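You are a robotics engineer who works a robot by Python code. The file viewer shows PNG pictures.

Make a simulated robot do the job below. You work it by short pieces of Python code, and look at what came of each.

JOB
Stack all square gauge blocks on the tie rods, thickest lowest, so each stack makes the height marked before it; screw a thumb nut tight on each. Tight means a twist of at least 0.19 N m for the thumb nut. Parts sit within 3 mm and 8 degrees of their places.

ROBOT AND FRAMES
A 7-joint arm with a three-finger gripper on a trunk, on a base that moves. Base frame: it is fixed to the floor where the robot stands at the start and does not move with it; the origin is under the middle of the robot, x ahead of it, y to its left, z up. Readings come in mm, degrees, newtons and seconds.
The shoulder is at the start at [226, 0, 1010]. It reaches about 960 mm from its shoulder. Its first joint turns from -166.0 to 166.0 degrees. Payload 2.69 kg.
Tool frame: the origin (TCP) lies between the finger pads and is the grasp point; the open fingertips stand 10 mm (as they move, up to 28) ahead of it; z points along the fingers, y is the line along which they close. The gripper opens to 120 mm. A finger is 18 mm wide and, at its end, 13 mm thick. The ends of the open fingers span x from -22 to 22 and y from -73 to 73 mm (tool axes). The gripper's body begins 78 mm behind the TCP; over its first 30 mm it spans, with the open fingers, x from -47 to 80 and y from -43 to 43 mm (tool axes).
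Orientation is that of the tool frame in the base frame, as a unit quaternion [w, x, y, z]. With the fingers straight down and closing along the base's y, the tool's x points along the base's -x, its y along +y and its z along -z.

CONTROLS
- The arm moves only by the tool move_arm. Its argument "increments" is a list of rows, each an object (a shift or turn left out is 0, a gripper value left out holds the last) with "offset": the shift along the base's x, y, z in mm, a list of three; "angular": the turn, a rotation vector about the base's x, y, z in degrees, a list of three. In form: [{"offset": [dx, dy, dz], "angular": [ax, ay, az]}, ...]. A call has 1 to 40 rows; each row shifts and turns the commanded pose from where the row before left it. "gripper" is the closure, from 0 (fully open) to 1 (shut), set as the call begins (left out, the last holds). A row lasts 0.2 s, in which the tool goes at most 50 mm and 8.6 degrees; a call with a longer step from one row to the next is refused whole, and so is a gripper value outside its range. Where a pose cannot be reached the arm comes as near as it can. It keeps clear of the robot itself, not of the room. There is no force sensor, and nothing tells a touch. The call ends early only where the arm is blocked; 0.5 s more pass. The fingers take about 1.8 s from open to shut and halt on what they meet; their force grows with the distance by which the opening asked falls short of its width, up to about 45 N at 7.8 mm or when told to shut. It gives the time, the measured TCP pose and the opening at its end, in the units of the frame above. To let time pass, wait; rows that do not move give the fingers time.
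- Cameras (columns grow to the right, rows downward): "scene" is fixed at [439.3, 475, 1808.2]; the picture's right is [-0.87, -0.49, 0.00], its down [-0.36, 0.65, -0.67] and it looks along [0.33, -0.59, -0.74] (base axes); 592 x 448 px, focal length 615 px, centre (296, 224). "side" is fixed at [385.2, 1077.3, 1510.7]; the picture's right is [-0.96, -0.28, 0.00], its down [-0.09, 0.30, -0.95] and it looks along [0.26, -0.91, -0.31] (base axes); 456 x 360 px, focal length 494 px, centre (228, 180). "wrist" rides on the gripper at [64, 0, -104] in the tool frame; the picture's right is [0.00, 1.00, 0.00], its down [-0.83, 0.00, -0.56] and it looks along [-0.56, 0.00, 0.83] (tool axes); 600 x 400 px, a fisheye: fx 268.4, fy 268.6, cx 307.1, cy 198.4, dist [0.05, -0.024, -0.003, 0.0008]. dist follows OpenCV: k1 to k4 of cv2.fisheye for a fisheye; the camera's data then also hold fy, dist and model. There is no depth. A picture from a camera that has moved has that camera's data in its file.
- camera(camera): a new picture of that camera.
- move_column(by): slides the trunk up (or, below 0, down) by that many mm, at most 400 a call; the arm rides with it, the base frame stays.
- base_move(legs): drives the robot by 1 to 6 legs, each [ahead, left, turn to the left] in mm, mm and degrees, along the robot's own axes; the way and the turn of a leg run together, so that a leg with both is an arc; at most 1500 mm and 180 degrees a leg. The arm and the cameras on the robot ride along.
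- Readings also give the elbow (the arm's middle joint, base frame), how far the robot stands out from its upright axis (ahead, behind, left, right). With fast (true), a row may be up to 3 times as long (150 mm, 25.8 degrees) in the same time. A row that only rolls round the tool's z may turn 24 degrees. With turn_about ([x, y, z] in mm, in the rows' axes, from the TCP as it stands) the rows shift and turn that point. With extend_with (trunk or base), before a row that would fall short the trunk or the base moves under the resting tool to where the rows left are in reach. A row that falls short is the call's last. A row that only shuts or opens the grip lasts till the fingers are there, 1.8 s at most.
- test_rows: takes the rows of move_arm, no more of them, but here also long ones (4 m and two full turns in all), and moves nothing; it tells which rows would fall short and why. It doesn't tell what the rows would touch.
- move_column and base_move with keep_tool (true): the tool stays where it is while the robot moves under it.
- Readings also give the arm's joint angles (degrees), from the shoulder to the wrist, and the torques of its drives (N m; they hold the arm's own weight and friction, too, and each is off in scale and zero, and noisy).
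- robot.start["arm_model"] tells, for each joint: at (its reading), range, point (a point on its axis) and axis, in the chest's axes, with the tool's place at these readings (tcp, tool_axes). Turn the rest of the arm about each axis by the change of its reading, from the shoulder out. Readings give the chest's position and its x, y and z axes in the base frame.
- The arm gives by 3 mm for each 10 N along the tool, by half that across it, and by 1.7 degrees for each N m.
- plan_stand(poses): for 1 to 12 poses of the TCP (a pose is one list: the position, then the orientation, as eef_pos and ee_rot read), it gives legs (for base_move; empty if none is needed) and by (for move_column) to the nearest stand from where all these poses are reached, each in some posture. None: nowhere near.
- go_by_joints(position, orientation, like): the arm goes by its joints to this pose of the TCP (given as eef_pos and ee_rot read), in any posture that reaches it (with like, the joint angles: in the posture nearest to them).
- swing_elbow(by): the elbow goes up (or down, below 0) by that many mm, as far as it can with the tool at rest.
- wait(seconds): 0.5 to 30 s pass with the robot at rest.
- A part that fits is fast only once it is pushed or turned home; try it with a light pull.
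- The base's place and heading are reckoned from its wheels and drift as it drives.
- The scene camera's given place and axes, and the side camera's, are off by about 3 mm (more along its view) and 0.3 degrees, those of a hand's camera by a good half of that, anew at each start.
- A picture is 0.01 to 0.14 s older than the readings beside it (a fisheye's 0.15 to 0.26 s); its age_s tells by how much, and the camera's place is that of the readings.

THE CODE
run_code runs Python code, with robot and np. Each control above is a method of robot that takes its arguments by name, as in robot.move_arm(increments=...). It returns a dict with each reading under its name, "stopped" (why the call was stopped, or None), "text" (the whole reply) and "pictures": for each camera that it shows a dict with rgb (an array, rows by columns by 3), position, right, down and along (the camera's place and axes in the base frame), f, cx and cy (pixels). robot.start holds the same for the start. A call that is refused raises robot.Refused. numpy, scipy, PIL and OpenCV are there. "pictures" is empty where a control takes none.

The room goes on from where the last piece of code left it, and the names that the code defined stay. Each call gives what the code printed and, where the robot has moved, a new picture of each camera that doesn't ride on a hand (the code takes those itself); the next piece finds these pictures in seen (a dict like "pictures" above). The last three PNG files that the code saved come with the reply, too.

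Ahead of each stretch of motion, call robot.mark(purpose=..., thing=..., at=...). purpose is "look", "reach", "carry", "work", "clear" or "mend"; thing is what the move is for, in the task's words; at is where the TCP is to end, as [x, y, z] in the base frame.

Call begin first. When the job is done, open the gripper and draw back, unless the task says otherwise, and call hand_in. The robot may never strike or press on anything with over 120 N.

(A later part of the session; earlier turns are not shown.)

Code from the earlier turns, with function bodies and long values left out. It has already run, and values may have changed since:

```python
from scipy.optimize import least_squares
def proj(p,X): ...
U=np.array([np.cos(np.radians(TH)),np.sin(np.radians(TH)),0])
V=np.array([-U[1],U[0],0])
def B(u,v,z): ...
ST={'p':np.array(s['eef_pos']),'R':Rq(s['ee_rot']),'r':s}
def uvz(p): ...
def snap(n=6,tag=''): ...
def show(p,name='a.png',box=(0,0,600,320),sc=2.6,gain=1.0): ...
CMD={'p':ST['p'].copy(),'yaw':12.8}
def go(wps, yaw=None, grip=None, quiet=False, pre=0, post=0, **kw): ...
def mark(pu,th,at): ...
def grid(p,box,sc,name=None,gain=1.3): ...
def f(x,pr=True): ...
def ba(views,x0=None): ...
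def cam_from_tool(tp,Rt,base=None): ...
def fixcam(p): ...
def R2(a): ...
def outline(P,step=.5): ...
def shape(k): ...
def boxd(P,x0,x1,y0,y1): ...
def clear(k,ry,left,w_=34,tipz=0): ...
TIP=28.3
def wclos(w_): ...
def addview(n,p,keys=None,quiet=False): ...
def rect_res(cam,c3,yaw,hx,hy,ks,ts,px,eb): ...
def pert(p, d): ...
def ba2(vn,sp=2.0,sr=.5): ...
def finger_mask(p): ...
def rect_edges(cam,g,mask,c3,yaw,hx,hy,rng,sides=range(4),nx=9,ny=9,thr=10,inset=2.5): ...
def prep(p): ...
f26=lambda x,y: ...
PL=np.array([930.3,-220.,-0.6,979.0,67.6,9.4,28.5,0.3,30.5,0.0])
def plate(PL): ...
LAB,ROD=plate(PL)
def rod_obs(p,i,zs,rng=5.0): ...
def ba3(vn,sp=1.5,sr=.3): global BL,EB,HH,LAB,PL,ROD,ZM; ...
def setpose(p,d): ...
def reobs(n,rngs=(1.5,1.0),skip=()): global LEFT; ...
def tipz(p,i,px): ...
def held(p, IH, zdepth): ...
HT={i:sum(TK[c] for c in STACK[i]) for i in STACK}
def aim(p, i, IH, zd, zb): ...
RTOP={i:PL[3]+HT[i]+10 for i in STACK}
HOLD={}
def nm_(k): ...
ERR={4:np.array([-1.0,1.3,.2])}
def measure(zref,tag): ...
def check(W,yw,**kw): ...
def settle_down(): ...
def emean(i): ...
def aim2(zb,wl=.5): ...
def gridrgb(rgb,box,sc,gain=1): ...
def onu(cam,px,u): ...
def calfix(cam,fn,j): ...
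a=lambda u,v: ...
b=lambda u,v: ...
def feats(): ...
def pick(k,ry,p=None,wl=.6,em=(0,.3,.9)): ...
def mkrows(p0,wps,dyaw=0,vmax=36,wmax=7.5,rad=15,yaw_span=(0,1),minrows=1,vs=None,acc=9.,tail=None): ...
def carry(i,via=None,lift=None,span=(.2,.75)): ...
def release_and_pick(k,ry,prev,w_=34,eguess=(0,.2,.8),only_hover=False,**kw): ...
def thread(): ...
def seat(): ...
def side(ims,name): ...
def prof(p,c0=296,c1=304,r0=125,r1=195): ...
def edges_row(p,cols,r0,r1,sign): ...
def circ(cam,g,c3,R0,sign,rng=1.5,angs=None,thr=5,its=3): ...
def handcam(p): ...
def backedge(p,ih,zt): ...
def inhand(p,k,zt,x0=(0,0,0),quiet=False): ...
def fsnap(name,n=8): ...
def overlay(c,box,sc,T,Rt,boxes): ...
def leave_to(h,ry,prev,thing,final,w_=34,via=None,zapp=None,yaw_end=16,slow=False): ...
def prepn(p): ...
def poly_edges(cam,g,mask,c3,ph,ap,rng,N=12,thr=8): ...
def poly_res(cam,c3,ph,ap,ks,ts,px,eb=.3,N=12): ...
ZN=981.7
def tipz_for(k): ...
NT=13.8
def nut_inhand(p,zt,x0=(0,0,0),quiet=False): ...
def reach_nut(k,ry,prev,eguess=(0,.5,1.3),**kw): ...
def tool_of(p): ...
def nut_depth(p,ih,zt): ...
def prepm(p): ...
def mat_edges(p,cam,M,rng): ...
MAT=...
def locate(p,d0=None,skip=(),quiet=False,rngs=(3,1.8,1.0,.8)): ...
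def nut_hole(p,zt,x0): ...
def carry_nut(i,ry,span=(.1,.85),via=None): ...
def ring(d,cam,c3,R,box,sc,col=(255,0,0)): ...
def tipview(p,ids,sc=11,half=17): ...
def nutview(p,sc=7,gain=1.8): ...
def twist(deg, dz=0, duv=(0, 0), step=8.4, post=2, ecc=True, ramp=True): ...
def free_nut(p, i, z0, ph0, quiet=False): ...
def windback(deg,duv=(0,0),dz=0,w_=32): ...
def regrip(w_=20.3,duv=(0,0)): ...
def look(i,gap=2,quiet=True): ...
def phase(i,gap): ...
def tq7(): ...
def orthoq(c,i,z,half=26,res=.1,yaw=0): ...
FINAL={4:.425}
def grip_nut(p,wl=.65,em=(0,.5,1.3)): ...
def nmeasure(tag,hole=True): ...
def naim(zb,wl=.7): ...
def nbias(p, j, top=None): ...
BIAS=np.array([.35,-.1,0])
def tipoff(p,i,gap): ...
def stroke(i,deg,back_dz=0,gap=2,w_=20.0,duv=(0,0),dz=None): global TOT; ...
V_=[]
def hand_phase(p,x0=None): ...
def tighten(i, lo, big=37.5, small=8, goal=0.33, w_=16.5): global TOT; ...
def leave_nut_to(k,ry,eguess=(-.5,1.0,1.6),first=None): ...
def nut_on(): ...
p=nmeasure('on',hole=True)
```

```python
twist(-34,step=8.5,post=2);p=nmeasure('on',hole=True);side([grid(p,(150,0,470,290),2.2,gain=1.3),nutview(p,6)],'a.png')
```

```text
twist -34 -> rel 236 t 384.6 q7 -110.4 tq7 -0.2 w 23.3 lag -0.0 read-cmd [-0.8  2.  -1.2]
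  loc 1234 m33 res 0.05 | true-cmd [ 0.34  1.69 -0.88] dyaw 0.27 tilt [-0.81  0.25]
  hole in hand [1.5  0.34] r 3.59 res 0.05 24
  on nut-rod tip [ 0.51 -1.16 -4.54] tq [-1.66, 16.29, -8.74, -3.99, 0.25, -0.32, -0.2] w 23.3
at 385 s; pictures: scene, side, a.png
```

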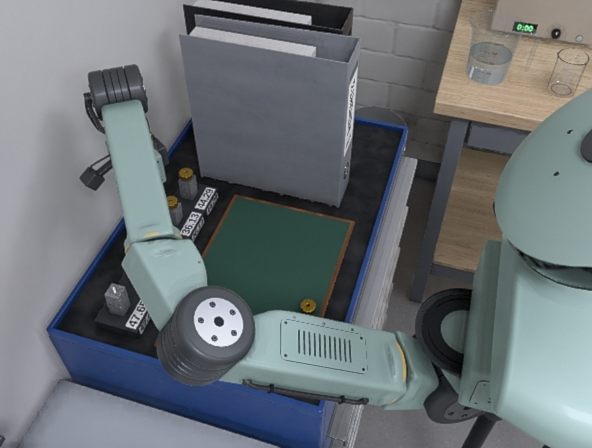

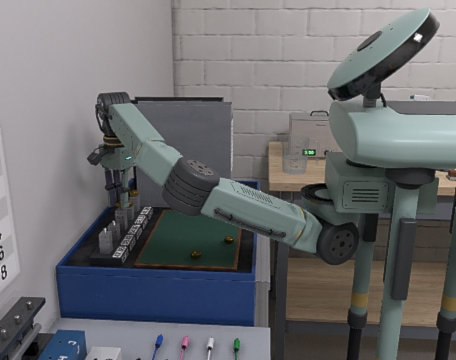

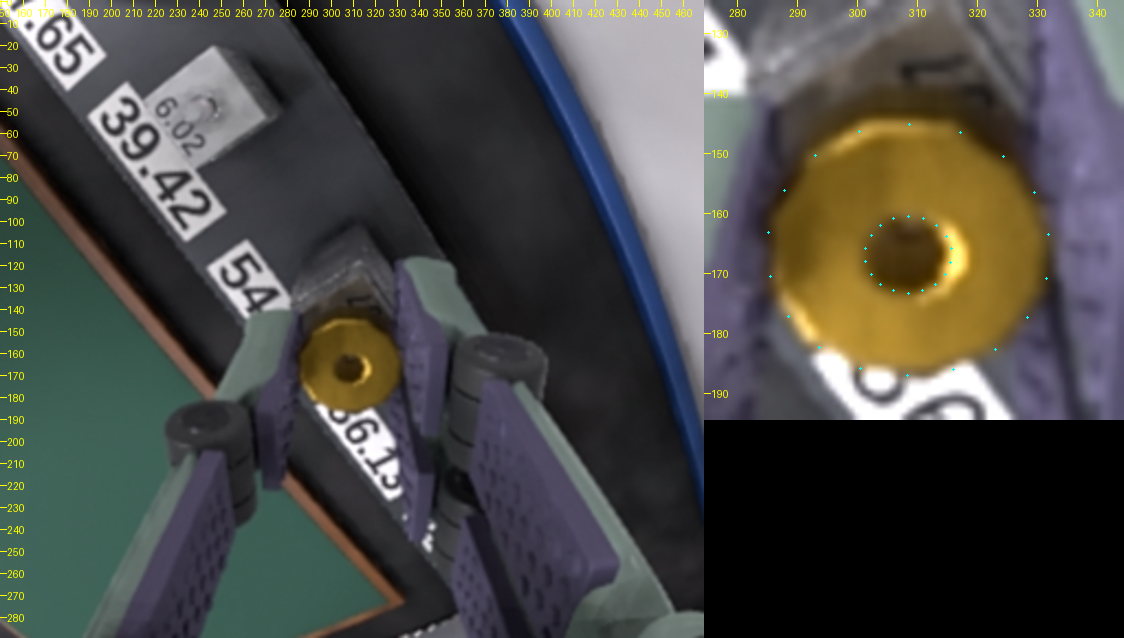

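```python
go([uvz(CMD['p'])+[-.2,.9,-4.5]],vmax=3,post=1,quiet=True);p=nmeasure('on',hole=False)
twist(-270,dz=-.75,step=18,post=2);TOT=270;p=look(3,3,quiet=False)
```

```text
loc 1234 m35 res 0.06 | true-cmd [0.23 1.13 0.18] dyaw -0.01 tilt [-0.64  0.33]
  on nut-rod tip [ 0.29 -0.78 -7.98] tq [-1.41, 16.88, -8.99, -4.05, 0.47, -0.56, -0.18] w 23.3
  twist -270 -> rel -34 t 389.0 q7 157.6 tq7 -0.16 w 23.3 lag -0.1 read-cmd [0.5 1.2 1. ]
  loc 2345 m27 res 0.04 | true-cmd [ 0.8   1.64 -0.9 ] dyaw 0.42 tilt [-0.59 -0.05]
  gap hole 3.26 rim 3.43 phase-hand 0.4 tips over stack 3.59 true-cmd [ 0.8   1.64 -0.9 ] tq [-2.02, 17.68, -9.77, -2.06, -0.46, 0.54, -0.16]
at 389 s; pictures: scene, side
```

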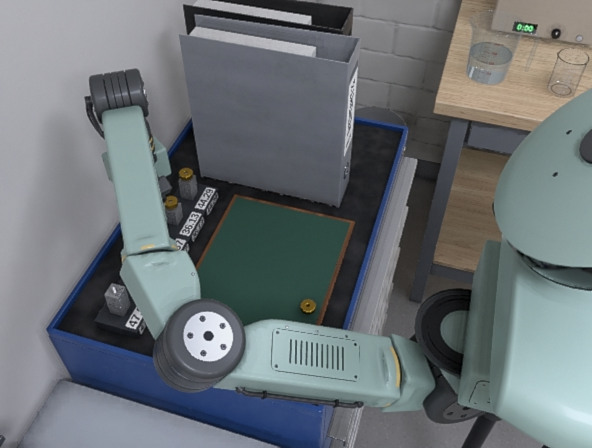

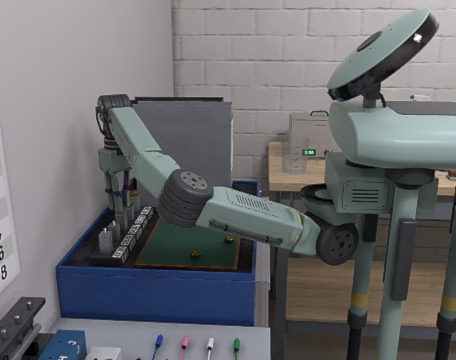

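```python
def back_to(i,ry,tips=None,p=None,dz=0):
    # wind back to ry with the hand centred on the rod; tips = wanted fingertip height over the stack
    ih=HOLD['ih'][:2];ry0=CMD['yaw']-12;c0=uvz(CMD['p'])[:2];want=ROD[i]-R2(ry)@ih-ERR[i][:2]
    duv=want-(c0+R2(ry0)@ih-R2(ry)@ih)
    if tips is not None: dz=PL[3]+HT[i]+tips+TIP-ERR[i][2]-uvz(CMD['p'])[2]
    windback(ry-ry0,duv=duv,dz=dz)
def run_down(i,hi,lo,n,gap,first_tips=None):
    global TOT
    for j in range(n):
        back_to(i,hi,tips=first_tips if j==0 else None);p=look(i,gap);V_.append(grid(p,(280,130,340,190),3.5,gain=1.5))
        o=free_nut(p,i,PL[3]+HT[i]+gap+NT,CMD['yaw']-12,quiet=True);ERR[i][:2]=.6*ERR[i][:2]+.4*(p['err']-BIAS)[:2] if np.abs(p['err']-ERR[i])[:2].max()<2.5 else ERR[i][:2]
        regrip(19.0);twist(lo-hi,dz=(lo-hi)/360,step=21,post=1);TOT+=hi-lo;gap-=(hi-lo)/360
        if tq7()>.11: print('torque up');break
HOLD['ih']=np.array([.1,.5,0]);ERR[3]=np.array([-.2,1.4,.3]);V_=[]
run_down(3,286,-34,3,3.3,first_tips=8.2);print(TOT);side(V_,'a.png')
```

```text
back 320.0 -> rel 286 t 393.0 q [-31.0, 119.2, 81.9, 79.4, 62.3, 102.1, -158.6] tq [-1.86, 16.49, -8.53, -4.35, 0.09, -0.2, -0.15] w 31.7
  gap hole 2.75 rim 2.51 phase-hand 7.2 tips over stack 8.83 true-cmd [0.26 1.72 0.93] tq [-1.86, 16.49, -8.53, -4.35, 0.09, -0.2, -0.15]
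  regrip w 23.6 tq [-1.32, 16.34, -8.91, -3.67, -0.35, 0.16, -0.16] t 394.0
  twist -320 -> rel -34 t 397.8 q7 157.8 tq7 -0.12 w 23.5 lag -0.3 read-cmd [0.  2.  0.5]
  back 320.0 -> rel 286 t 401.7 q [-31.1, 119.1, 82.1, 79.8, 62.3, 101.7, -158.7] tq [-1.79, 16.19, -8.71, -4.68, 0.11, -0.13, -0.1] w 32.5
  gap hole 1.92 rim 2.21 phase-hand -6.0 tips over stack 6.78 true-cmd [-0.68  1.73 -0.23] tq [-1.79, 16.19, -8.71, -4.68, 0.11, -0.13, -0.1]
  regrip w 23.5 tq [-1.43, 16.22, -9.0, -4.22, -0.08, -0.08, -0.13] t 402.5
  twist -320 -> rel -34 t 406.3 q7 157.8 tq7 -0.14 w 23.5 lag -0.3 read-cmd [-0.8  1.7 -0.1]
  back 320.0 -> rel 286 t 410.4 q [-30.9, 118.9, 82.1, 79.8, 62.5, 101.9, -158.6] tq [-1.9, 15.86, -8.94, -4.3, 0.21, -0.15, -0.1] w 31.3
  gap hole 0.79 rim 0.83 phase-hand 4.2 tips over stack 5.23 true-cmd [-0.74  1.8  -0.89] tq [-1.9, 15.86, -8.94, -4.3, 0.21, -0.15, -0.1]
  regrip w 23.5 tq [-1.24, 16.34, -9.1, -3.73, -0.3, 0.06, -0.15] t 411.2
  twist -320 -> rel -34 t 415.0 q7 157.8 tq7 -0.12 w 23.5 lag -0.4 read-cmd [-0.9 -0.  -1.8]
1230
at 415 s; pictures: scene, side, a.png
```

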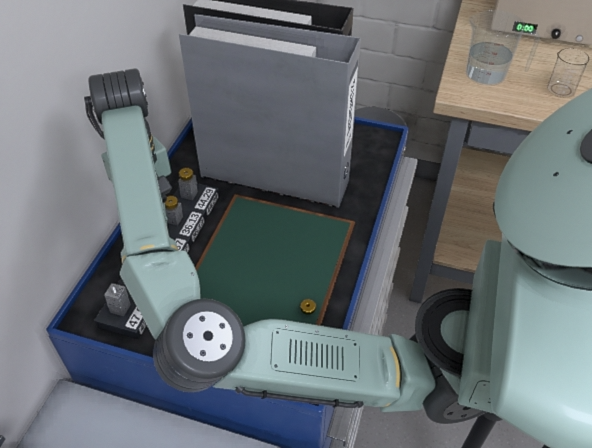

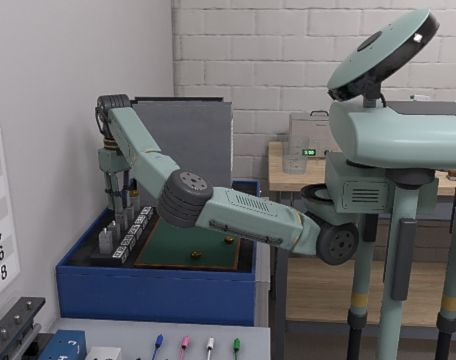

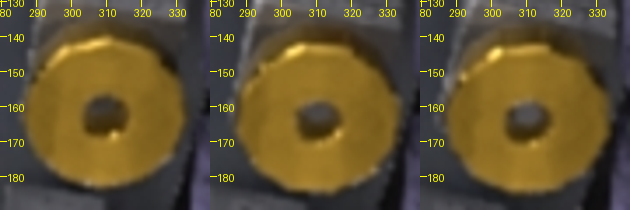

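```python
def tighten(i,lo,big=42,small=6,goal=.35,maxsmall=12):
    global TOT
    go([uvz(CMD['p'])],grip=wclos(12),quiet=True);near=False;ns=0;T_=[]
    while CMD['yaw']-12>lo+1 and ns<maxsmall:
        a_=min(small if near else big,CMD['yaw']-12-lo);twist(-a_,dz=0 if near else -a_/360,step=14 if a_>9 else 8.4,ramp=False,post=0);TOT+=a_;ns+=near
        T_.append(round(tq7(),2));print('   torque %.2f'%tq7(),'total',round(TOT))
        if tq7()>goal: return True,T_
        if tq7()>.11: near=True
    return False,T_
back_to(3,286,tips=5.8);p=look(3,0);print(tighten(3,-34))
```

```text
back 320.0 -> rel 286 t 418.9 q [-31.0, 118.6, 81.7, 79.9, 62.9, 102.0, -158.8] tq [-1.22, 15.95, -8.71, -4.63, 0.13, -0.13, -0.11] w 31.6
  gap hole -0.12 rim 0.35 phase-hand -1.3 tips over stack 4.42 true-cmd [-1.07  1.43 -1.08] tq [-1.22, 15.95, -8.71, -4.63, 0.13, -0.13, -0.11]
  twist -42 -> rel 244 t 420.9 q7 -118.3 tq7 -0.11 w 23.5 lag -0.4 read-cmd [-0.4  1.2 -0.5]
   torque 0.01 total 1272
  twist -42 -> rel 202 t 422.0 q7 -77.0 tq7 -0.11 w 23.0 lag -0.8 read-cmd [-0.1  1.3 -0.5]
   torque 0.01 total 1314
  twist -42 -> rel 160 t 423.0 q7 -35.5 tq7 -0.1 w 23.0 lag -0.6 read-cmd [ 0.5  2.  -0.1]
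   torque 0.02 total 1356
  twist -42 -> rel 118 t 423.9 q7 6.3 tq7 -0.12 w 23.0 lag -0.6 read-cmd [ 0.5  1.7 -0.1]
   torque 0.01 total 1398
  twist -42 -> rel 76 t 425.0 q7 47.9 tq7 -0.04 w 23.0 lag -0.4 read-cmd [ 1.1  1.8 -1.1]
   torque 0.08 total 1440
  twist -42 -> rel 34 t 425.9 q7 89.3 tq7 0.14 w 23.0 lag 0.2 read-cmd [-0.7 -0.2 -0.1]
   torque 0.27 total 1482
  twist -6 -> rel 28 t 426.6 q7 95.7 tq7 0.14 w 23.0 lag 0.1 read-cmd [-1.7  1.7 -0.9]
   torque 0.27 total 1488
  twist -6 -> rel 22 t 427.1 q7 101.3 tq7 0.26 w 23.0 lag 0.2 read-cmd [-1.8  1.8 -0.9]
   torque 0.39 total 1494
(True, [0.01, 0.01, 0.02, 0.01, 0.08, 0.27, 0.27, 0.39])
at 427 s; pictures: scene, side
```

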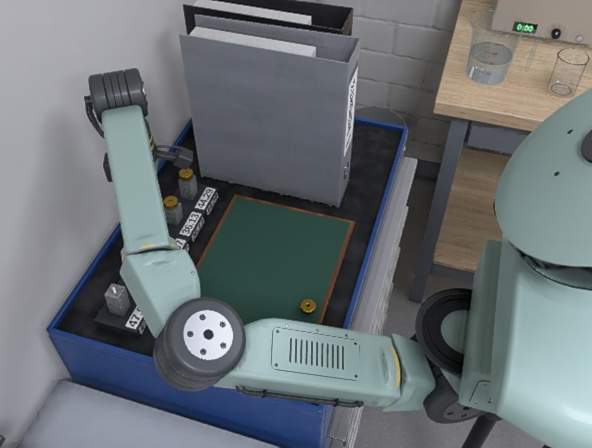

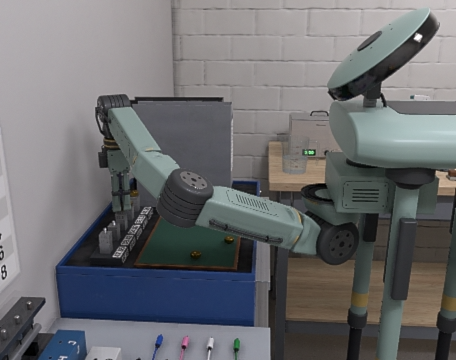

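```python
FINAL[3]=.39
def fuse():
    p=HOLD['p'];zv=HOLD['zt'];ih=HOLD['ih'];zr=ST['p'][2]-ZN-.5;zx=zv-ih[0]/.5;zt=(zv+zr+zx)/3
    ih2=nut_hole(p,zt,(ih[0]+(zt-zv)*.5,ih[1]))[0];ih2[0]-=.15;ih2[1]=(ih2[1]+.6)/2 if ih2[1]<.6 else ih2[1]
    print('  zt vision %.1f reading %.1f centred %.1f -> %.1f'%(zv,zr,zx,zt),ih2.round(2));HOLD.update(zt=zt,ih=ih2,zd=zt+NT)
p=leave_nut_to('n2',170,eguess=(.3,1.0,.6));i0=grid(HOLD['rel'],(270,115,345,190),5,gain=1.5)
p=grip_nut(p,wl=.5,em=(.3,1.0,.3));fuse();i1=nutview(p,5,1.2)
ERR[2]=np.array([-1.2,1.2,0.0])
p=carry_nut(2,292,span=(.1,.85));nbias(p,3);side([i0,i1]+tipview(p,(1,),8)+[nutview(p,5)],'a.png')
```

```text
t 433.6 uvz [ 674.2 -175.  1014.4] yaw -178.4 tilt [ 0.09 -0.13] w 33.9 q [-60, 112, 53, 138, 48, 96, -76] elb [626.0, 176.0, 1185.0] ch 1035.2 
   read-cmd [-2.6  3.2 -2. ]
  loc  n1 n2 m56 res 0.07 | true-cmd [-0.36  2.15 -0.6 ] dyaw -0.51 tilt [-0.09 -0.07]
  nut-map [-0.19 -0.   -2.42]
t 435.9 uvz [ 676.2 -175.5 1000.4] yaw -177.9 tilt [-0.02 -0.11] w 23.1 q [-60, 111, 55, 139, 50, 94, -76] elb [623.0, 178.0, 1183.0] ch 1035.2 
   read-cmd [-0.9  3.3 -0.6]
  loc  n1 m52 res 0.07 | true-cmd [ 0.11  2.8  -0.76] dyaw -0.55 tilt [-0.02 -0.09]
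  hole [0.76 0.3  0.  ] r 3.65 res 0.13 24 rim [-0.03  0.63 -2.34] zt 18.5
  tips above mat 3.9
  zt vision 18.5 reading 18.2 centred 17.0 -> 17.9 [0.29 0.45 0.  ]
t 441.0 uvz [ 964.6 -151.3 1065.2] yaw -56.5 tilt [-0.1   0.24] w 23.1 q [-40, 120, 83, 82, 61, 100, -158] elb [696.0, 81.0, 1218.0] ch 1035.3 
   read-cmd [0.5 1.6 0.3]
  loc 1234 m25 res 0.06 | true-cmd [ 1.79  1.71 -2.25] dyaw -0.37 tilt [-1.02  0.08]
  hole in hand [0.16 0.34] r 3.21 res 0.16 24
  hov nut-rod tip [2.08 0.65 2.25] tq [-1.82, 16.12, -9.06, -4.78, 0.14, -0.08, -0.17] w 23.1
  neighbour 3 rim [1.29 1.19] 12.08 22 hole [0.99 1.44]
at 441 s; pictures: scene, side, a.png
```

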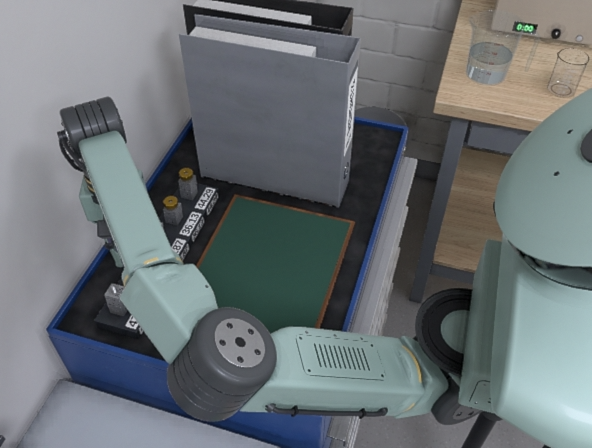

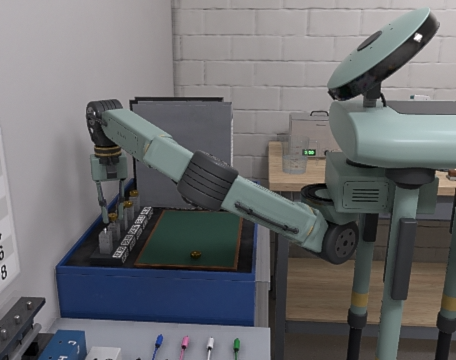

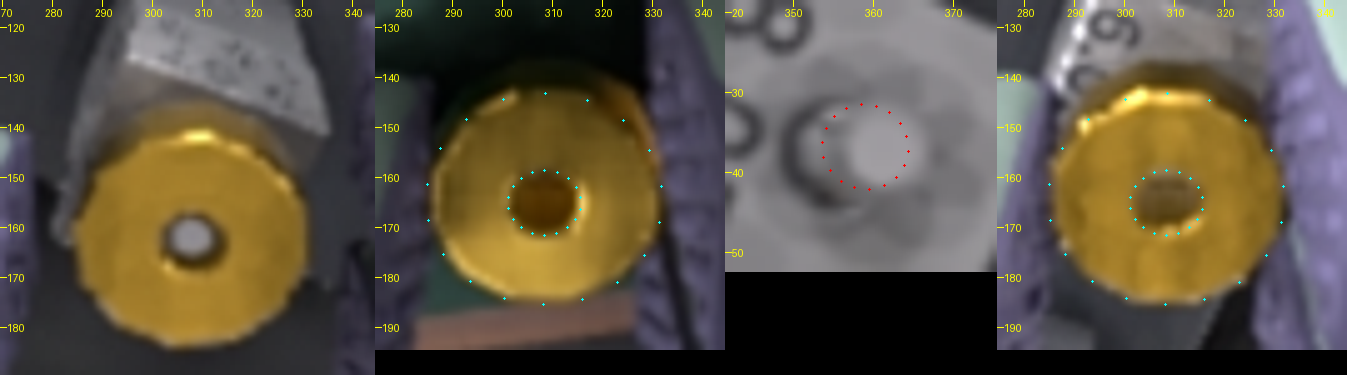

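```python
def nutpt(p,j):
    z=PL[3]+HT[j]+13.4;c,Rr,res,n=circ(p['cam'],p['gn'],(*ROD[j],z),11.9,-1,rng=2.5,its=4);return (np.array([*ROD[j],z]),proj(p['cam'],B(*c,z)))
def tippt(p,j):
    c,Rr,res,n=circ(p['cam'],p['g'],(*(ROD[j]+[.6,0]),RTOP[j]),2.1,-1,rng=1.2,thr=3,its=4);print('  tip',j,(c-ROD[j]).round(2),round(Rr,2),n);return (np.array([*ROD[j],RTOP[j]]),proj(p['cam'],B(*c,RTOP[j])))
def refine(p,P,sig=.12):
    F=feats();om=mat_edges(p,p['cam'],MAT,1.2)
    def f(x):
        cam=pert(p,x);o=[rect_res(cam,F[k][0],F[k][1],F[k][2],F[k][3],*ob,F[k][4])/.5 for k,ob in p['OB'].items()]
        if len(om[0]): o.append(rect_res(cam,(MAT[0],MAT[1],MAT[3]),MAT[2],MAT[4],MAT[5],*om,MAT[6])/.8)
        return np.concatenate(o+[x[:3]/1.2,x[3:]/.3]+[(proj(cam,B(*X))-px)/sig for X,px in P])
    r=least_squares(f,p['d'],loss='soft_l1');setpose(p,r.x)
    HOLD['e']=held(p,HOLD['ih'],HOLD['zd'])-[*ROD[HOLD['i']],RTOP[HOLD['i']]]
    print('  refined true-cmd',p['err'].round(2),'tilt',np.degrees([p['TR'][:,2]@U,p['TR'][:,2]@V]).round(2),'pt res',(r.fun[-2*len(P):]*sig).round(2),'e',HOLD['e'].round(2))
HOLD['ih']=np.array([.25,.5,0]);P_=[nutpt(p,3),tippt(p,1)];print(P_);refine(p,P_)
```

```text
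tip 1 [1.11 0.56] 2.32 24
[(array([ 963.14083357, -219.37988638, 1047.53079091]), array([266.67141525, 253.8868605 ])), (array([ 963.71876796,  -84.17730515, 1036.91079091]), array([361.72713654,  36.84787106]))]
  refined true-cmd [-0.01  0.86 -0.84] tilt [0.19 0.68] pt res [ 0.02  0.05 -0.64  0.06] e [1.33 0.08 3.66]
at 441 s; pictures: none, as the robot has not moved
```

```python
BIAS=np.zeros(3);ERR[2]=np.array([-.7,1.2,-.2])
def nut_on(nb):
    i=HOLD['i'];t_=naim(RTOP[i]-3,.7);go([t_+[0,0,5],t_],rad=1,vmax=2.5,post=3,quiet=True);p=nmeasure('on',hole=False);refine(p,[nutpt(p,j) for j in nb]);return p
p=nut_on([3])
```

```text
loc 123 m26 res 0.07 | true-cmd [ 0.38  1.21 -0.93] dyaw -0.41 tilt [-0.76  0.13]
  on nut-rod tip [ 0.07 -0.06 -3.29] tq [-2.54, 14.88, -8.11, -4.24, 0.04, 0.55, -0.15] w 23.1
  refined true-cmd [-0.97  0.87  0.32] tilt [0.21 0.45] pt res [-0.06  0.02] e [-0.75 -0.21 -2.04]
at 442 s; pictures: scene, side
```

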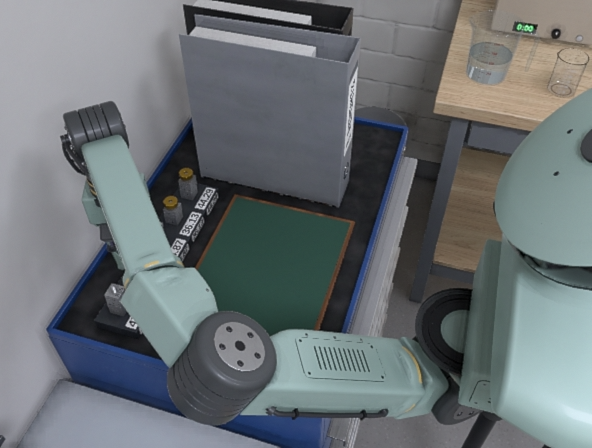

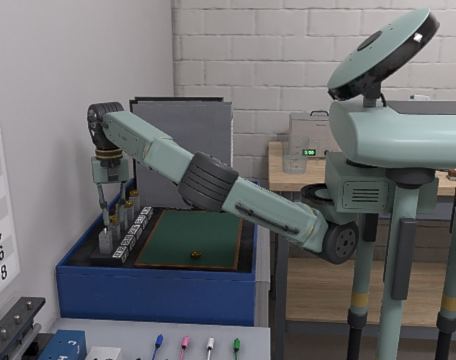

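```python
mark('work','thumb nut',(*ROD[2],HOLD['seat']+HOLD['zd']))
twist(-24,dz=-5.5,duv=(.7,.2),step=6,post=2);p=nmeasure('on',hole=True);refine(p,[nutpt(p,3)])
```

```text
twist -24 -> rel 268 t 443.6 q7 -135.8 tq7 -0.12 w 23.1 lag -0.2 read-cmd [-0.2  1.4  1.1]
  loc 1234 n1 m39 res 0.10 | true-cmd [-0.82  1.    1.61] dyaw 0.05 tilt [-0.02 -0.09]
  hole in hand [0.   0.56] r 3.39 res 0.09 24
  on nut-rod tip [-0.02 -0.17 -6.24] tq [-1.83, 13.57, -7.23, -2.11, -0.59, 0.49, -0.12] w 23.1
  refined true-cmd [-0.96  0.9   1.88] tilt [ 0.1 -0. ] pt res [-0.07  0.02] e [-0.1  -0.23 -5.98]
at 444 s; pictures: scene, side
```

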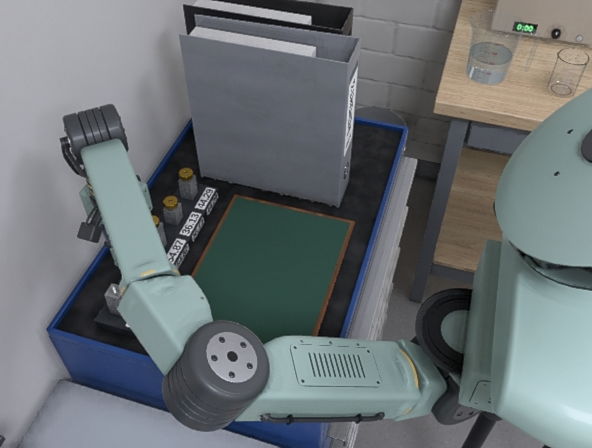

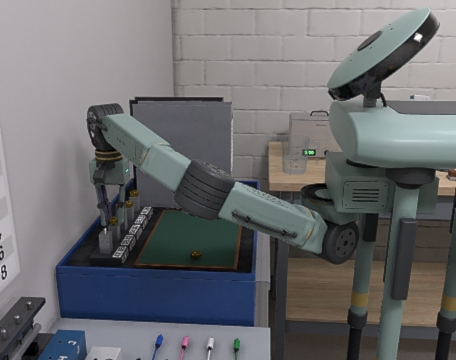

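```python
twist(-296,dz=-.3,step=20,post=1);TOT=300
HOLD['ih']=np.array([.1,.5,0]);ERR[2]=np.array([-.8,1.1,-.2]);BIAS=np.array([.5,.1,0]);V_=[]
run_down(2,292,-28,3,3.2,first_tips=8.4);print(TOT);side(V_,'a.png')
```

```text
twist -296 -> rel -28 t 447.2 q7 157.1 tq7 -0.12 w 23.1 lag -0.6 read-cmd [-0.3  1.1  0.3]
  back 320.0 -> rel 292 t 451.1 q [-40.3, 118.3, 81.7, 84.2, 62.5, 100.1, -159.5] tq [-1.51, 15.92, -8.92, -4.45, 0.12, -0.16, -0.1] w 32.0
  gap hole 2.12 rim 2.16 phase-hand 3.0 tips over stack 6.10 true-cmd [-0.08  0.56 -2.5 ] tq [-1.51, 15.92, -8.92, -4.45, 0.12, -0.16, -0.1]
  regrip w 23.2 tq [-1.45, 15.83, -8.98, -4.48, 0.04, -0.16, -0.17] t 452.2
  twist -320 -> rel -28 t 456.0 q7 157.0 tq7 -0.14 w 23.2 lag -0.6 read-cmd [-1.4  0.9  0. ]
  back 320.0 -> rel 292 t 459.9 q [-40.4, 117.4, 80.9, 84.2, 63.2, 100.7, -159.5] tq [-1.16, 16.3, -8.75, -4.63, 0.1, -0.24, -0.16] w 32.4
  gap hole 1.20 rim 1.29 phase-hand -1.0 tips over stack 4.71 true-cmd [ 0.45  1.71 -3.  ] tq [-1.16, 16.3, -8.75, -4.63, 0.1, -0.24, -0.16]
  regrip w 23.6 tq [-1.68, 16.11, -8.94, -5.01, 0.44, -0.35, -0.13] t 460.7
  twist -320 -> rel -28 t 464.5 q7 157.2 tq7 -0.11 w 23.6 lag -1.0 read-cmd [-0.5  1.9 -1.9]
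  back 320.0 -> rel 292 t 468.8 q [-40.8, 119.5, 83.1, 84.5, 61.1, 98.6, -158.5] tq [-2.03, 15.51, -9.02, -4.51, 0.23, -0.16, -0.11] w 31.3
  gap hole 0.23 rim 0.67 phase-hand 0.4 tips over stack 3.65 true-cmd [ 0.18  0.94 -3.18] tq [-2.03, 15.51, -9.02, -4.51, 0.23, -0.16, -0.11]
  regrip w 23.7 tq [-1.43, 15.71, -8.83, -4.82, 0.09, -0.09, -0.12] t 469.9
  twist -320 -> rel -28 t 473.7 q7 157.4 tq7 -0.1 w 23.7 lag -0.8 read-cmd [ 1.1  1.2 -2. ]
1260
at 474 s; pictures: scene, side, a.png
```

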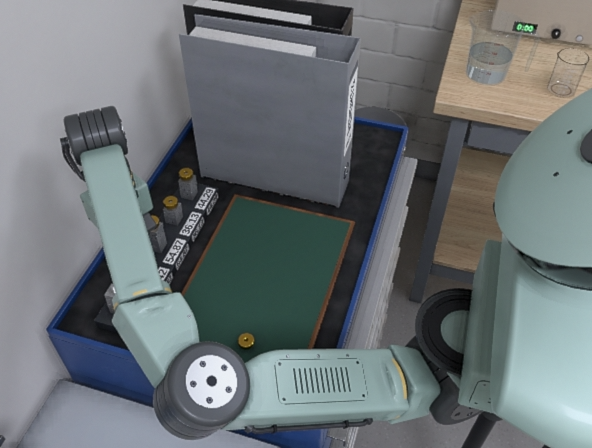

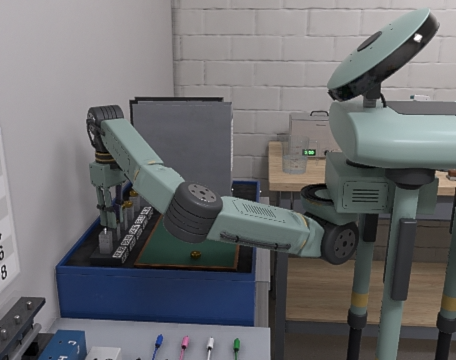

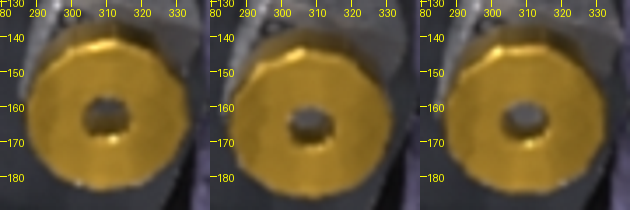

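```python
def tighten(i,lo,first=0,big=30,small=6,goal=.35,maxsmall=12):
    global TOT
    go([uvz(CMD['p'])],grip=wclos(12),quiet=True);near=False;ns=0;T_=[]
    while CMD['yaw']-12>lo+1 and ns<maxsmall:
        a_=min(small if near else (first or big),CMD['yaw']-12-lo);twist(-a_,dz=0 if near else -a_/360,step=(20 if first else 15) if a_>9 else 8.4,ramp=bool(first),post=0);TOT+=a_;ns+=near;first=0
        T_.append(round(tq7(),2));print('   torque %.2f'%tq7(),'total',round(TOT))
        if tq7()>goal: return True,T_
        if tq7()>.11: near=True
    return False,T_
ERR[2][2]=-1.8
back_to(2,272,tips=5.3);p=look(2,0);print(tighten(2,-28,first=160))
```

```text
back 300.0 -> rel 272 t 477.6 q [-40.3, 116.4, 80.1, 84.6, 64.3, 101.2, -140.2] tq [-2.05, 16.16, -8.77, -4.11, 0.1, -0.23, -0.16] w 31.7
  gap hole -0.32 rim -0.33 phase-hand -5.5 tips over stack 4.43 true-cmd [-0.86 11.23 -2.67] tq [-2.05, 16.16, -8.77, -4.11, 0.1, -0.23, -0.16]
  twist -160 -> rel 112 t 480.7 q7 17.6 tq7 -0.1 w 23.0 lag -0.5 read-cmd [-0.3  0.  -2.9]
   torque 0.02 total 1420
  twist -30 -> rel 82 t 481.4 q7 47.3 tq7 0.12 w 23.0 lag -0.1 read-cmd [-0.6 -0.  -3. ]
   torque 0.24 total 1450
  twist -6 -> rel 76 t 482.1 q7 53.0 tq7 0.13 w 23.0 lag -0.1 read-cmd [-0.8 -0.1 -3. ]
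   torque 0.26 total 1456
  twist -6 -> rel 70 t 482.7 q7 58.9 tq7 0.21 w 23.0 lag -0.2 read-cmd [-0.9  0.8 -4. ]
   torque 0.33 total 1462
  twist -6 -> rel 64 t 483.2 q7 64.5 tq7 0.29 w 23.0 lag 0.0 read-cmd [-0.9  1.  -4. ]
   torque 0.41 total 1468
(True, [0.02, 0.24, 0.26, 0.33, 0.41])
at 483 s; pictures: scene, side
```

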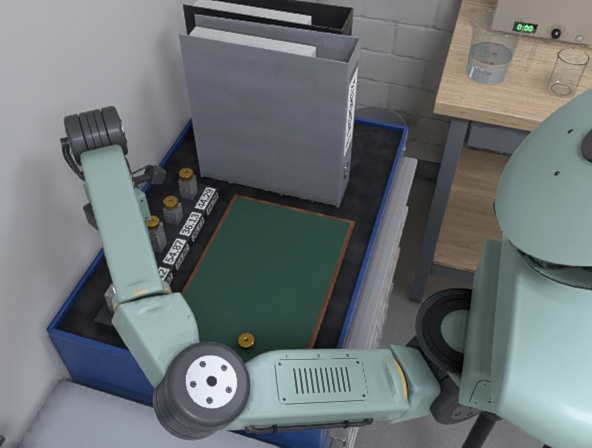

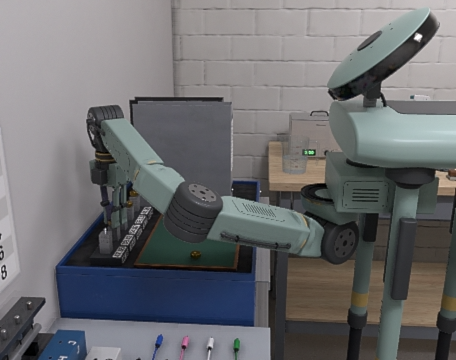

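```python
FINAL[2]=.41;CMD['p']=CMD['p']+[0,0,-3.8]
p=leave_nut_to('n1',180,eguess=(0,1.2,.5));i0=grid(HOLD['rel'],(270,115,345,190),5,gain=1.5);side([i0,grid(p,(100,0,520,290),2,gain=1.2)],'a.png')
```

```text
t 488.6 uvz [ 749.4  -86.5 1017.2] yaw -168.9 tilt [ 0.21 -0.14] w 33.9 q [-75, 112, 60, 129, 54, 97, -60] elb [555.0, 214.0, 1184.0] ch 1034.8 
   read-cmd [-0.5  2.3  0.7]
  loc  n1 m34 res 0.06 | true-cmd [-0.38  2.03  0.64] dyaw -0.33 tilt [ 0.03 -0.17]
at 489 s; pictures: scene, side, a.png
```

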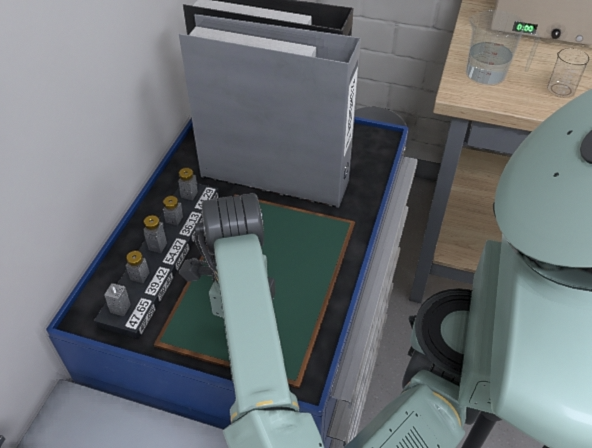

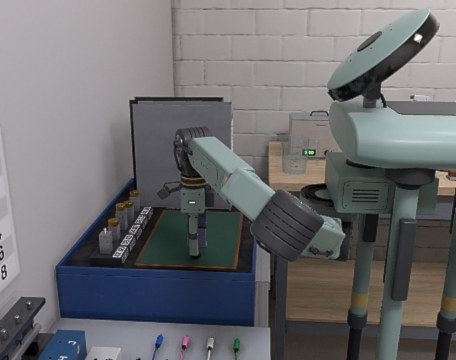

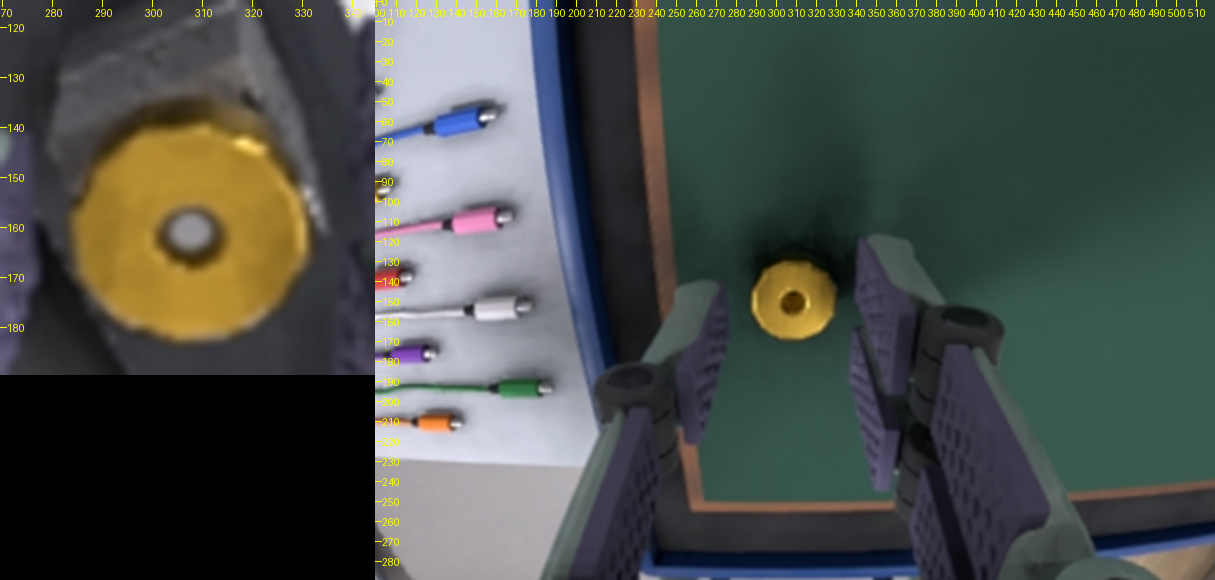

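```python
p=grip_nut(p,wl=.6,em=(0,1.8,.6));fuse();i1=nutview(p,5,1.2)
ERR[1]=np.array([-.3,1.2,.5]);BIAS=np.zeros(3)
p=carry_nut(1,297,span=(.1,.85));nbias(p,2);nbias(p,3);side([grid(p,(150,0,470,290),2.2,gain=1.3),i1,nutview(p,5)],'a.png')
```

```text
nut-map [ 0.01 -0.03 -1.66]
t 490.7 uvz [ 750.4  -86.9 1002. ] yaw -169.0 tilt [ 0.11 -0.01] w 24.3 q [-74, 112, 62, 130, 56, 95, -61] elb [558.0, 215.0, 1182.0] ch 1034.8 
   read-cmd [0.3 2.6 1.8]
  loc  m37 res 0.06 | true-cmd [0.01 2.18 0.54] dyaw -0.68 tilt [ 0.04 -0.14]
  hole [1.19 0.42 0.  ] r 3.62 res 0.10 24 rim [ 0.54  0.5  -1.11] zt 19.1
  tips above mat 4.4
  zt vision 19.1 reading 19.8 centred 16.7 -> 18.5 [0.76 0.51 0.  ]
t 495.4 uvz [ 964.1  -84.2 1074.1] yaw -51.4 tilt [-0.18  0.14] w 24.3 q [-47, 119, 80, 82, 62, 103, -156] elb [677.0, 115.0, 1216.0] ch 1035.2 
   read-cmd [0.8 0.8 0.9]
  loc 123 m33 res 0.09 | true-cmd [1.16 0.95 0.53] dyaw -0.29 tilt [-0.72  0.24]
  hole in hand [0.42 0.58] r 3.16 res 0.16 24
  hov nut-rod tip [ 1.05 -0.12  4.52] tq [-1.52, 15.5, -9.03, -4.82, 0.07, -0.02, -0.13] w 24.3
  neighbour 2 rim [0.37 0.48] 12.32 12 hole [0.96 0.84]
  neighbour 3 rim [0.94 1.31] 12.25 9 hole [0.73 1.17]
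at 495 s; pictures: scene, side, a.png
```

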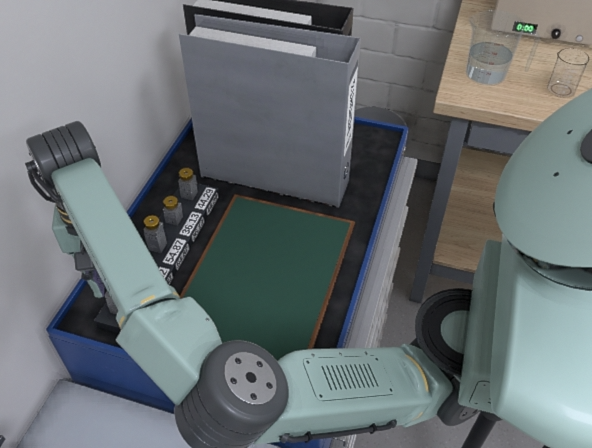

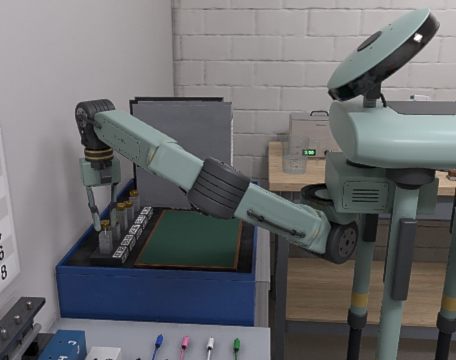

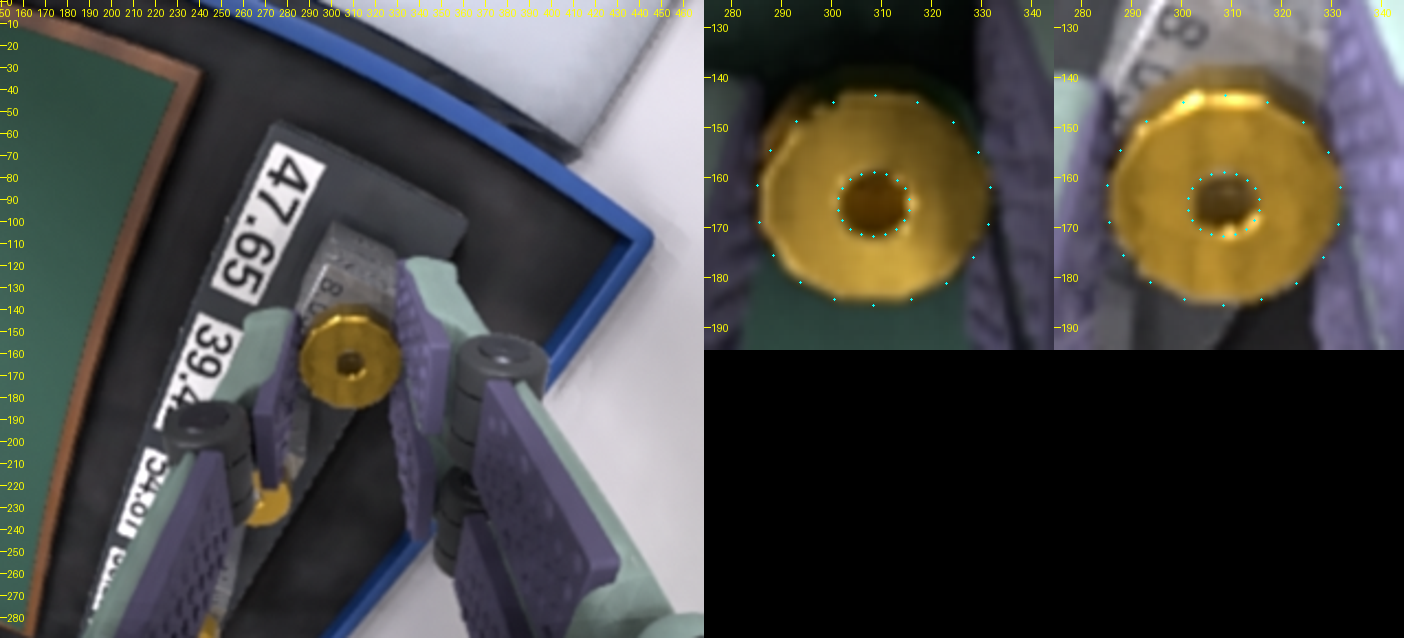

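```python
BIAS=np.array([.5,.1,0]);HOLD['ih']=np.array([.6,.55,0]);p=nmeasure('hov',hole=False)
t_=naim(RTOP[1]-3,.7);go([t_+[0,0,5],t_],rad=1,vmax=2.5,post=3,quiet=True);p=nmeasure('on',hole=False)
```

```text
loc 123 m33 res 0.09 | true-cmd [1.22 0.96 0.49] dyaw -0.29 tilt [-0.75  0.24]
  hov nut-rod tip [ 0.56 -0.06  4.49] tq [-1.52, 15.5, -9.03, -4.82, 0.07, -0.02, -0.13] w 24.3
  loc 123 m34 res 0.09 | true-cmd [ 0.15  1.08 -0.04] dyaw -0.27 tilt [-0.62  0.26]
  on nut-rod tip [-0.69  0.03 -3.53] tq [-1.44, 15.74, -8.76, -4.1, -0.24, 0.17, -0.12] w 23.8
at 497 s; pictures: scene, side
```

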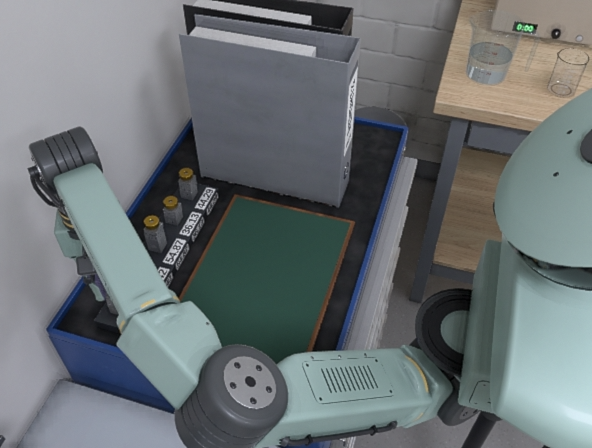

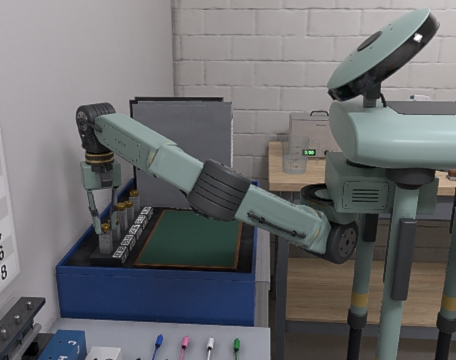

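```python
mark('work','thumb nut',(*ROD[1],HOLD['seat']+HOLD['zd']))
go([uvz(CMD['p'])+[.5,0,-4.6]],vmax=3,post=1,quiet=True);p=nmeasure('on',hole=False)
assert HOLD['e'][2]<-5
twist(-320,dz=-.4,step=20,post=1);TOT=320
HOLD['ih']=np.array([.1,.5,0]);ERR[1]=np.array([-.2,1.0,0.]);V_=[]
run_down(1,297,-23,1,3.1,first_tips=8.4)
run_down(1,297,-23,1,2.2,first_tips=8.0)
run_down(1,297,-23,1,1.3,first_tips=7.6);print(TOT);side(V_,'a.png')
```

```text
loc 123 m34 res 0.09 | true-cmd [0.4  1.16 2.16] dyaw -0.32 tilt [-0.83  0.16]
  on nut-rod tip [-0.06  0.06 -5.94] tq [-1.93, 14.38, -7.5, -3.2, 0.01, -0.04, -0.19] w 23.8
  twist -320 -> rel -23 t 501.4 q7 159.9 tq7 -0.13 w 23.8 lag -0.6 read-cmd [-0.4  2.2  1.3]
  back 320.0 -> rel 297 t 505.4 q [-47.9, 118.5, 80.6, 83.5, 62.3, 101.4, -156.6] tq [-1.44, 15.19, -8.96, -4.81, 0.17, -0.16, -0.11] w 32.6
  gap hole 4.26 rim 4.22 phase-hand 8.0 tips over stack 9.08 true-cmd [0.82 1.46 0.68] tq [-1.44, 15.19, -8.96, -4.81, 0.17, -0.16, -0.11]
  regrip w 23.8 tq [-1.79, 15.87, -8.85, -4.7, 0.3, -0.16, -0.15] t 506.5
  twist -320 -> rel -23 t 510.3 q7 160.2 tq7 -0.06 w 23.5 lag -0.8 read-cmd [0.2 1.  1.3]
  back 320.0 -> rel 297 t 514.5 q [-47.8, 118.7, 80.9, 83.5, 62.2, 101.2, -156.5] tq [-1.97, 15.16, -8.7, -4.82, 0.21, -0.11, -0.11] w 31.3
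  gap hole 2.94 rim 3.10 phase-hand -4.5 tips over stack 6.71 true-cmd [ 1.39  0.54 -1.29] tq [-1.97, 15.16, -8.7, -4.82, 0.21, -0.11, -0.11]
  regrip w 23.7 tq [-2.29, 15.74, -8.87, -5.48, 0.9, -0.66, -0.15] t 515.6
  twist -320 -> rel -23 t 519.5 q7 160.5 tq7 -0.17 w 23.2 lag -1.0 read-cmd [-0.1  0.5 -0.4]
  back 320.0 -> rel 297 t 523.4 q [-48.1, 118.4, 80.7, 83.9, 62.3, 101.2, -156.6] tq [-1.99, 15.81, -8.97, -4.34, 0.12, -0.2, -0.09] w 31.7
  gap hole 2.02 rim 2.30 phase-hand 3.6 tips over stack 6.87 true-cmd [ 0.66  1.04 -0.73] tq [-1.99, 15.81, -8.97, -4.34, 0.12, -0.2, -0.09]
  regrip w 24.3 tq [-0.93, 16.14, -9.49, -4.46, -0.45, 0.45, -0.11] t 524.5
  twist -320 -> rel -23 t 528.3 q7 160.3 tq7 -0.15 w 23.7 lag -1.1 read-cmd [ 1.6  1.8 -1. ]
1280
at 528 s; pictures: scene, side, a.png
```

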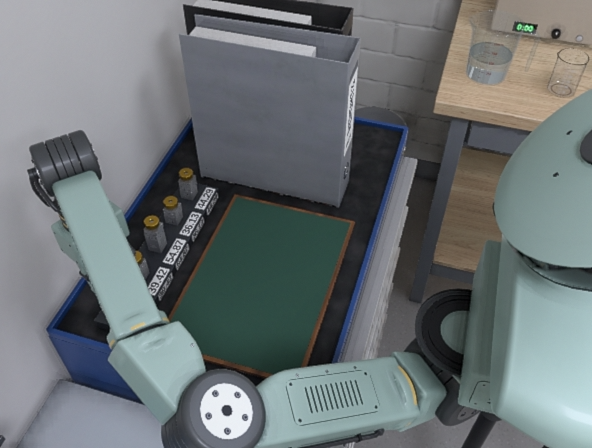

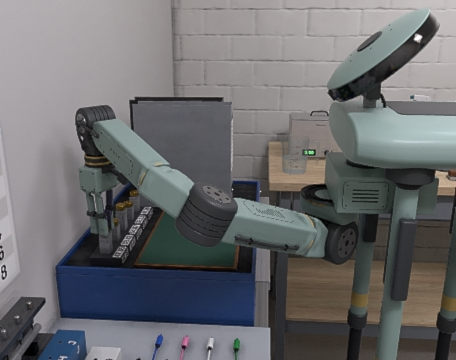

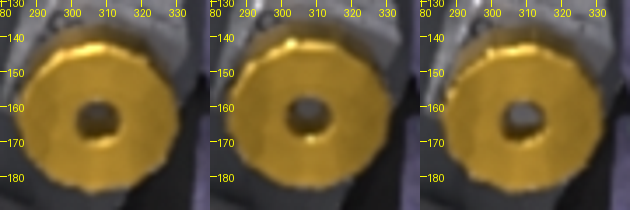

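```python
ERR[1][2]=-1.0
back_to(1,262,tips=5.6);p=look(1,.5);res=tighten(1,-23,first=140);print(res)
```

```text
back 285.0 -> rel 262 t 532.2 q [-47.9, 117.4, 79.6, 83.8, 63.3, 102.0, -122.0] tq [-1.96, 15.84, -8.78, -4.55, 0.13, -0.19, -0.09] w 31.9
  gap hole -2.74 rim -2.63 phase-hand 20.0 tips over stack 7.81 true-cmd [-1.08  5.39  1.21] tq [-1.96, 15.84, -8.78, -4.55, 0.13, -0.19, -0.09]
  twist -140 -> rel 122 t 535.2 q7 15.2 tq7 -0.09 w 23.7 lag -0.8 read-cmd [ 1.9  0.7 -1.4]
   torque 0.04 total 1420
  twist -30 -> rel 92 t 536.0 q7 45.2 tq7 0.06 w 23.3 lag -0.6 read-cmd [ 1.6  0.8 -1.3]
   torque 0.18 total 1450
  twist -6 -> rel 86 t 536.6 q7 50.8 tq7 0.13 w 23.3 lag -0.3 read-cmd [ 1.5  1.  -1.3]
   torque 0.26 total 1456
  twist -6 -> rel 80 t 537.1 q7 56.6 tq7 0.16 w 23.3 lag -0.4 read-cmd [ 1.3  0.9 -1.3]
   torque 0.29 total 1462
  twist -6 -> rel 74 t 537.7 q7 62.2 tq7 0.16 w 23.3 lag -0.2 read-cmd [ 2.  -0.1 -0.6]
   torque 0.29 total 1468
  twist -6 -> rel 68 t 538.5 q7 68.9 tq7 0.3 w 23.3 lag -0.1 read-cmd [ 1.9 -0.  -0.7]
   torque 0.42 total 1474
(True, [0.04, 0.18, 0.26, 0.29, 0.29, 0.42])
at 538 s; pictures: scene, side
```

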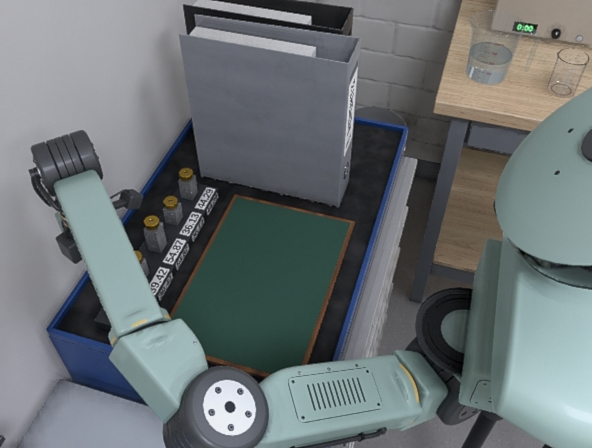

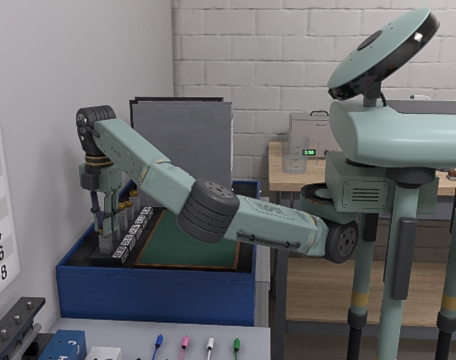

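```python
FINAL[1]=.42;c0=uvz(CMD['p']);end=(872,-219,1085)
mark('clear','thumb nut',end)
go([c0],grip=wclos(36),quiet=True,post=1)
go([c0+[0,0,34],(c0[0]-55,c0[1]-10,c0[2]+34)],yaw=12+50,rad=16,yaw_span=(.35,1),vs=[20,30],quiet=True)
go([end],yaw=12,grip=0.0,vmax=30,post=2)
p=locate(snap(24,'final'));show(p,'a.png',box=(60,110,560,310),sc=3,gain=1.35)
cs=fsnap('scene',12);cd=fsnap('side',12);side([grid(cs,(90,155,230,345),4.5,gain=1.2),grid(cd,(85,180,165,270),9,gain=1.3)],'b.png')
```

```text
t 543.4 uvz [ 872.2 -216.2 1081.1] yaw 11.4 tilt [0.01 0.11] w 119.4 q [-37, 111, 65, 98, 64, 110, 112] elb [723.0, 83.0, 1177.0] ch 1034.4 
   read-cmd [ 0.2  2.8 -3.9]
  loc 12345 m74 res 0.08 | true-cmd [ 0.74  3.04 -3.71] dyaw -0.47 tilt [0.04 0.14]
at 543 s; pictures: scene, side, a.png, b.png
```

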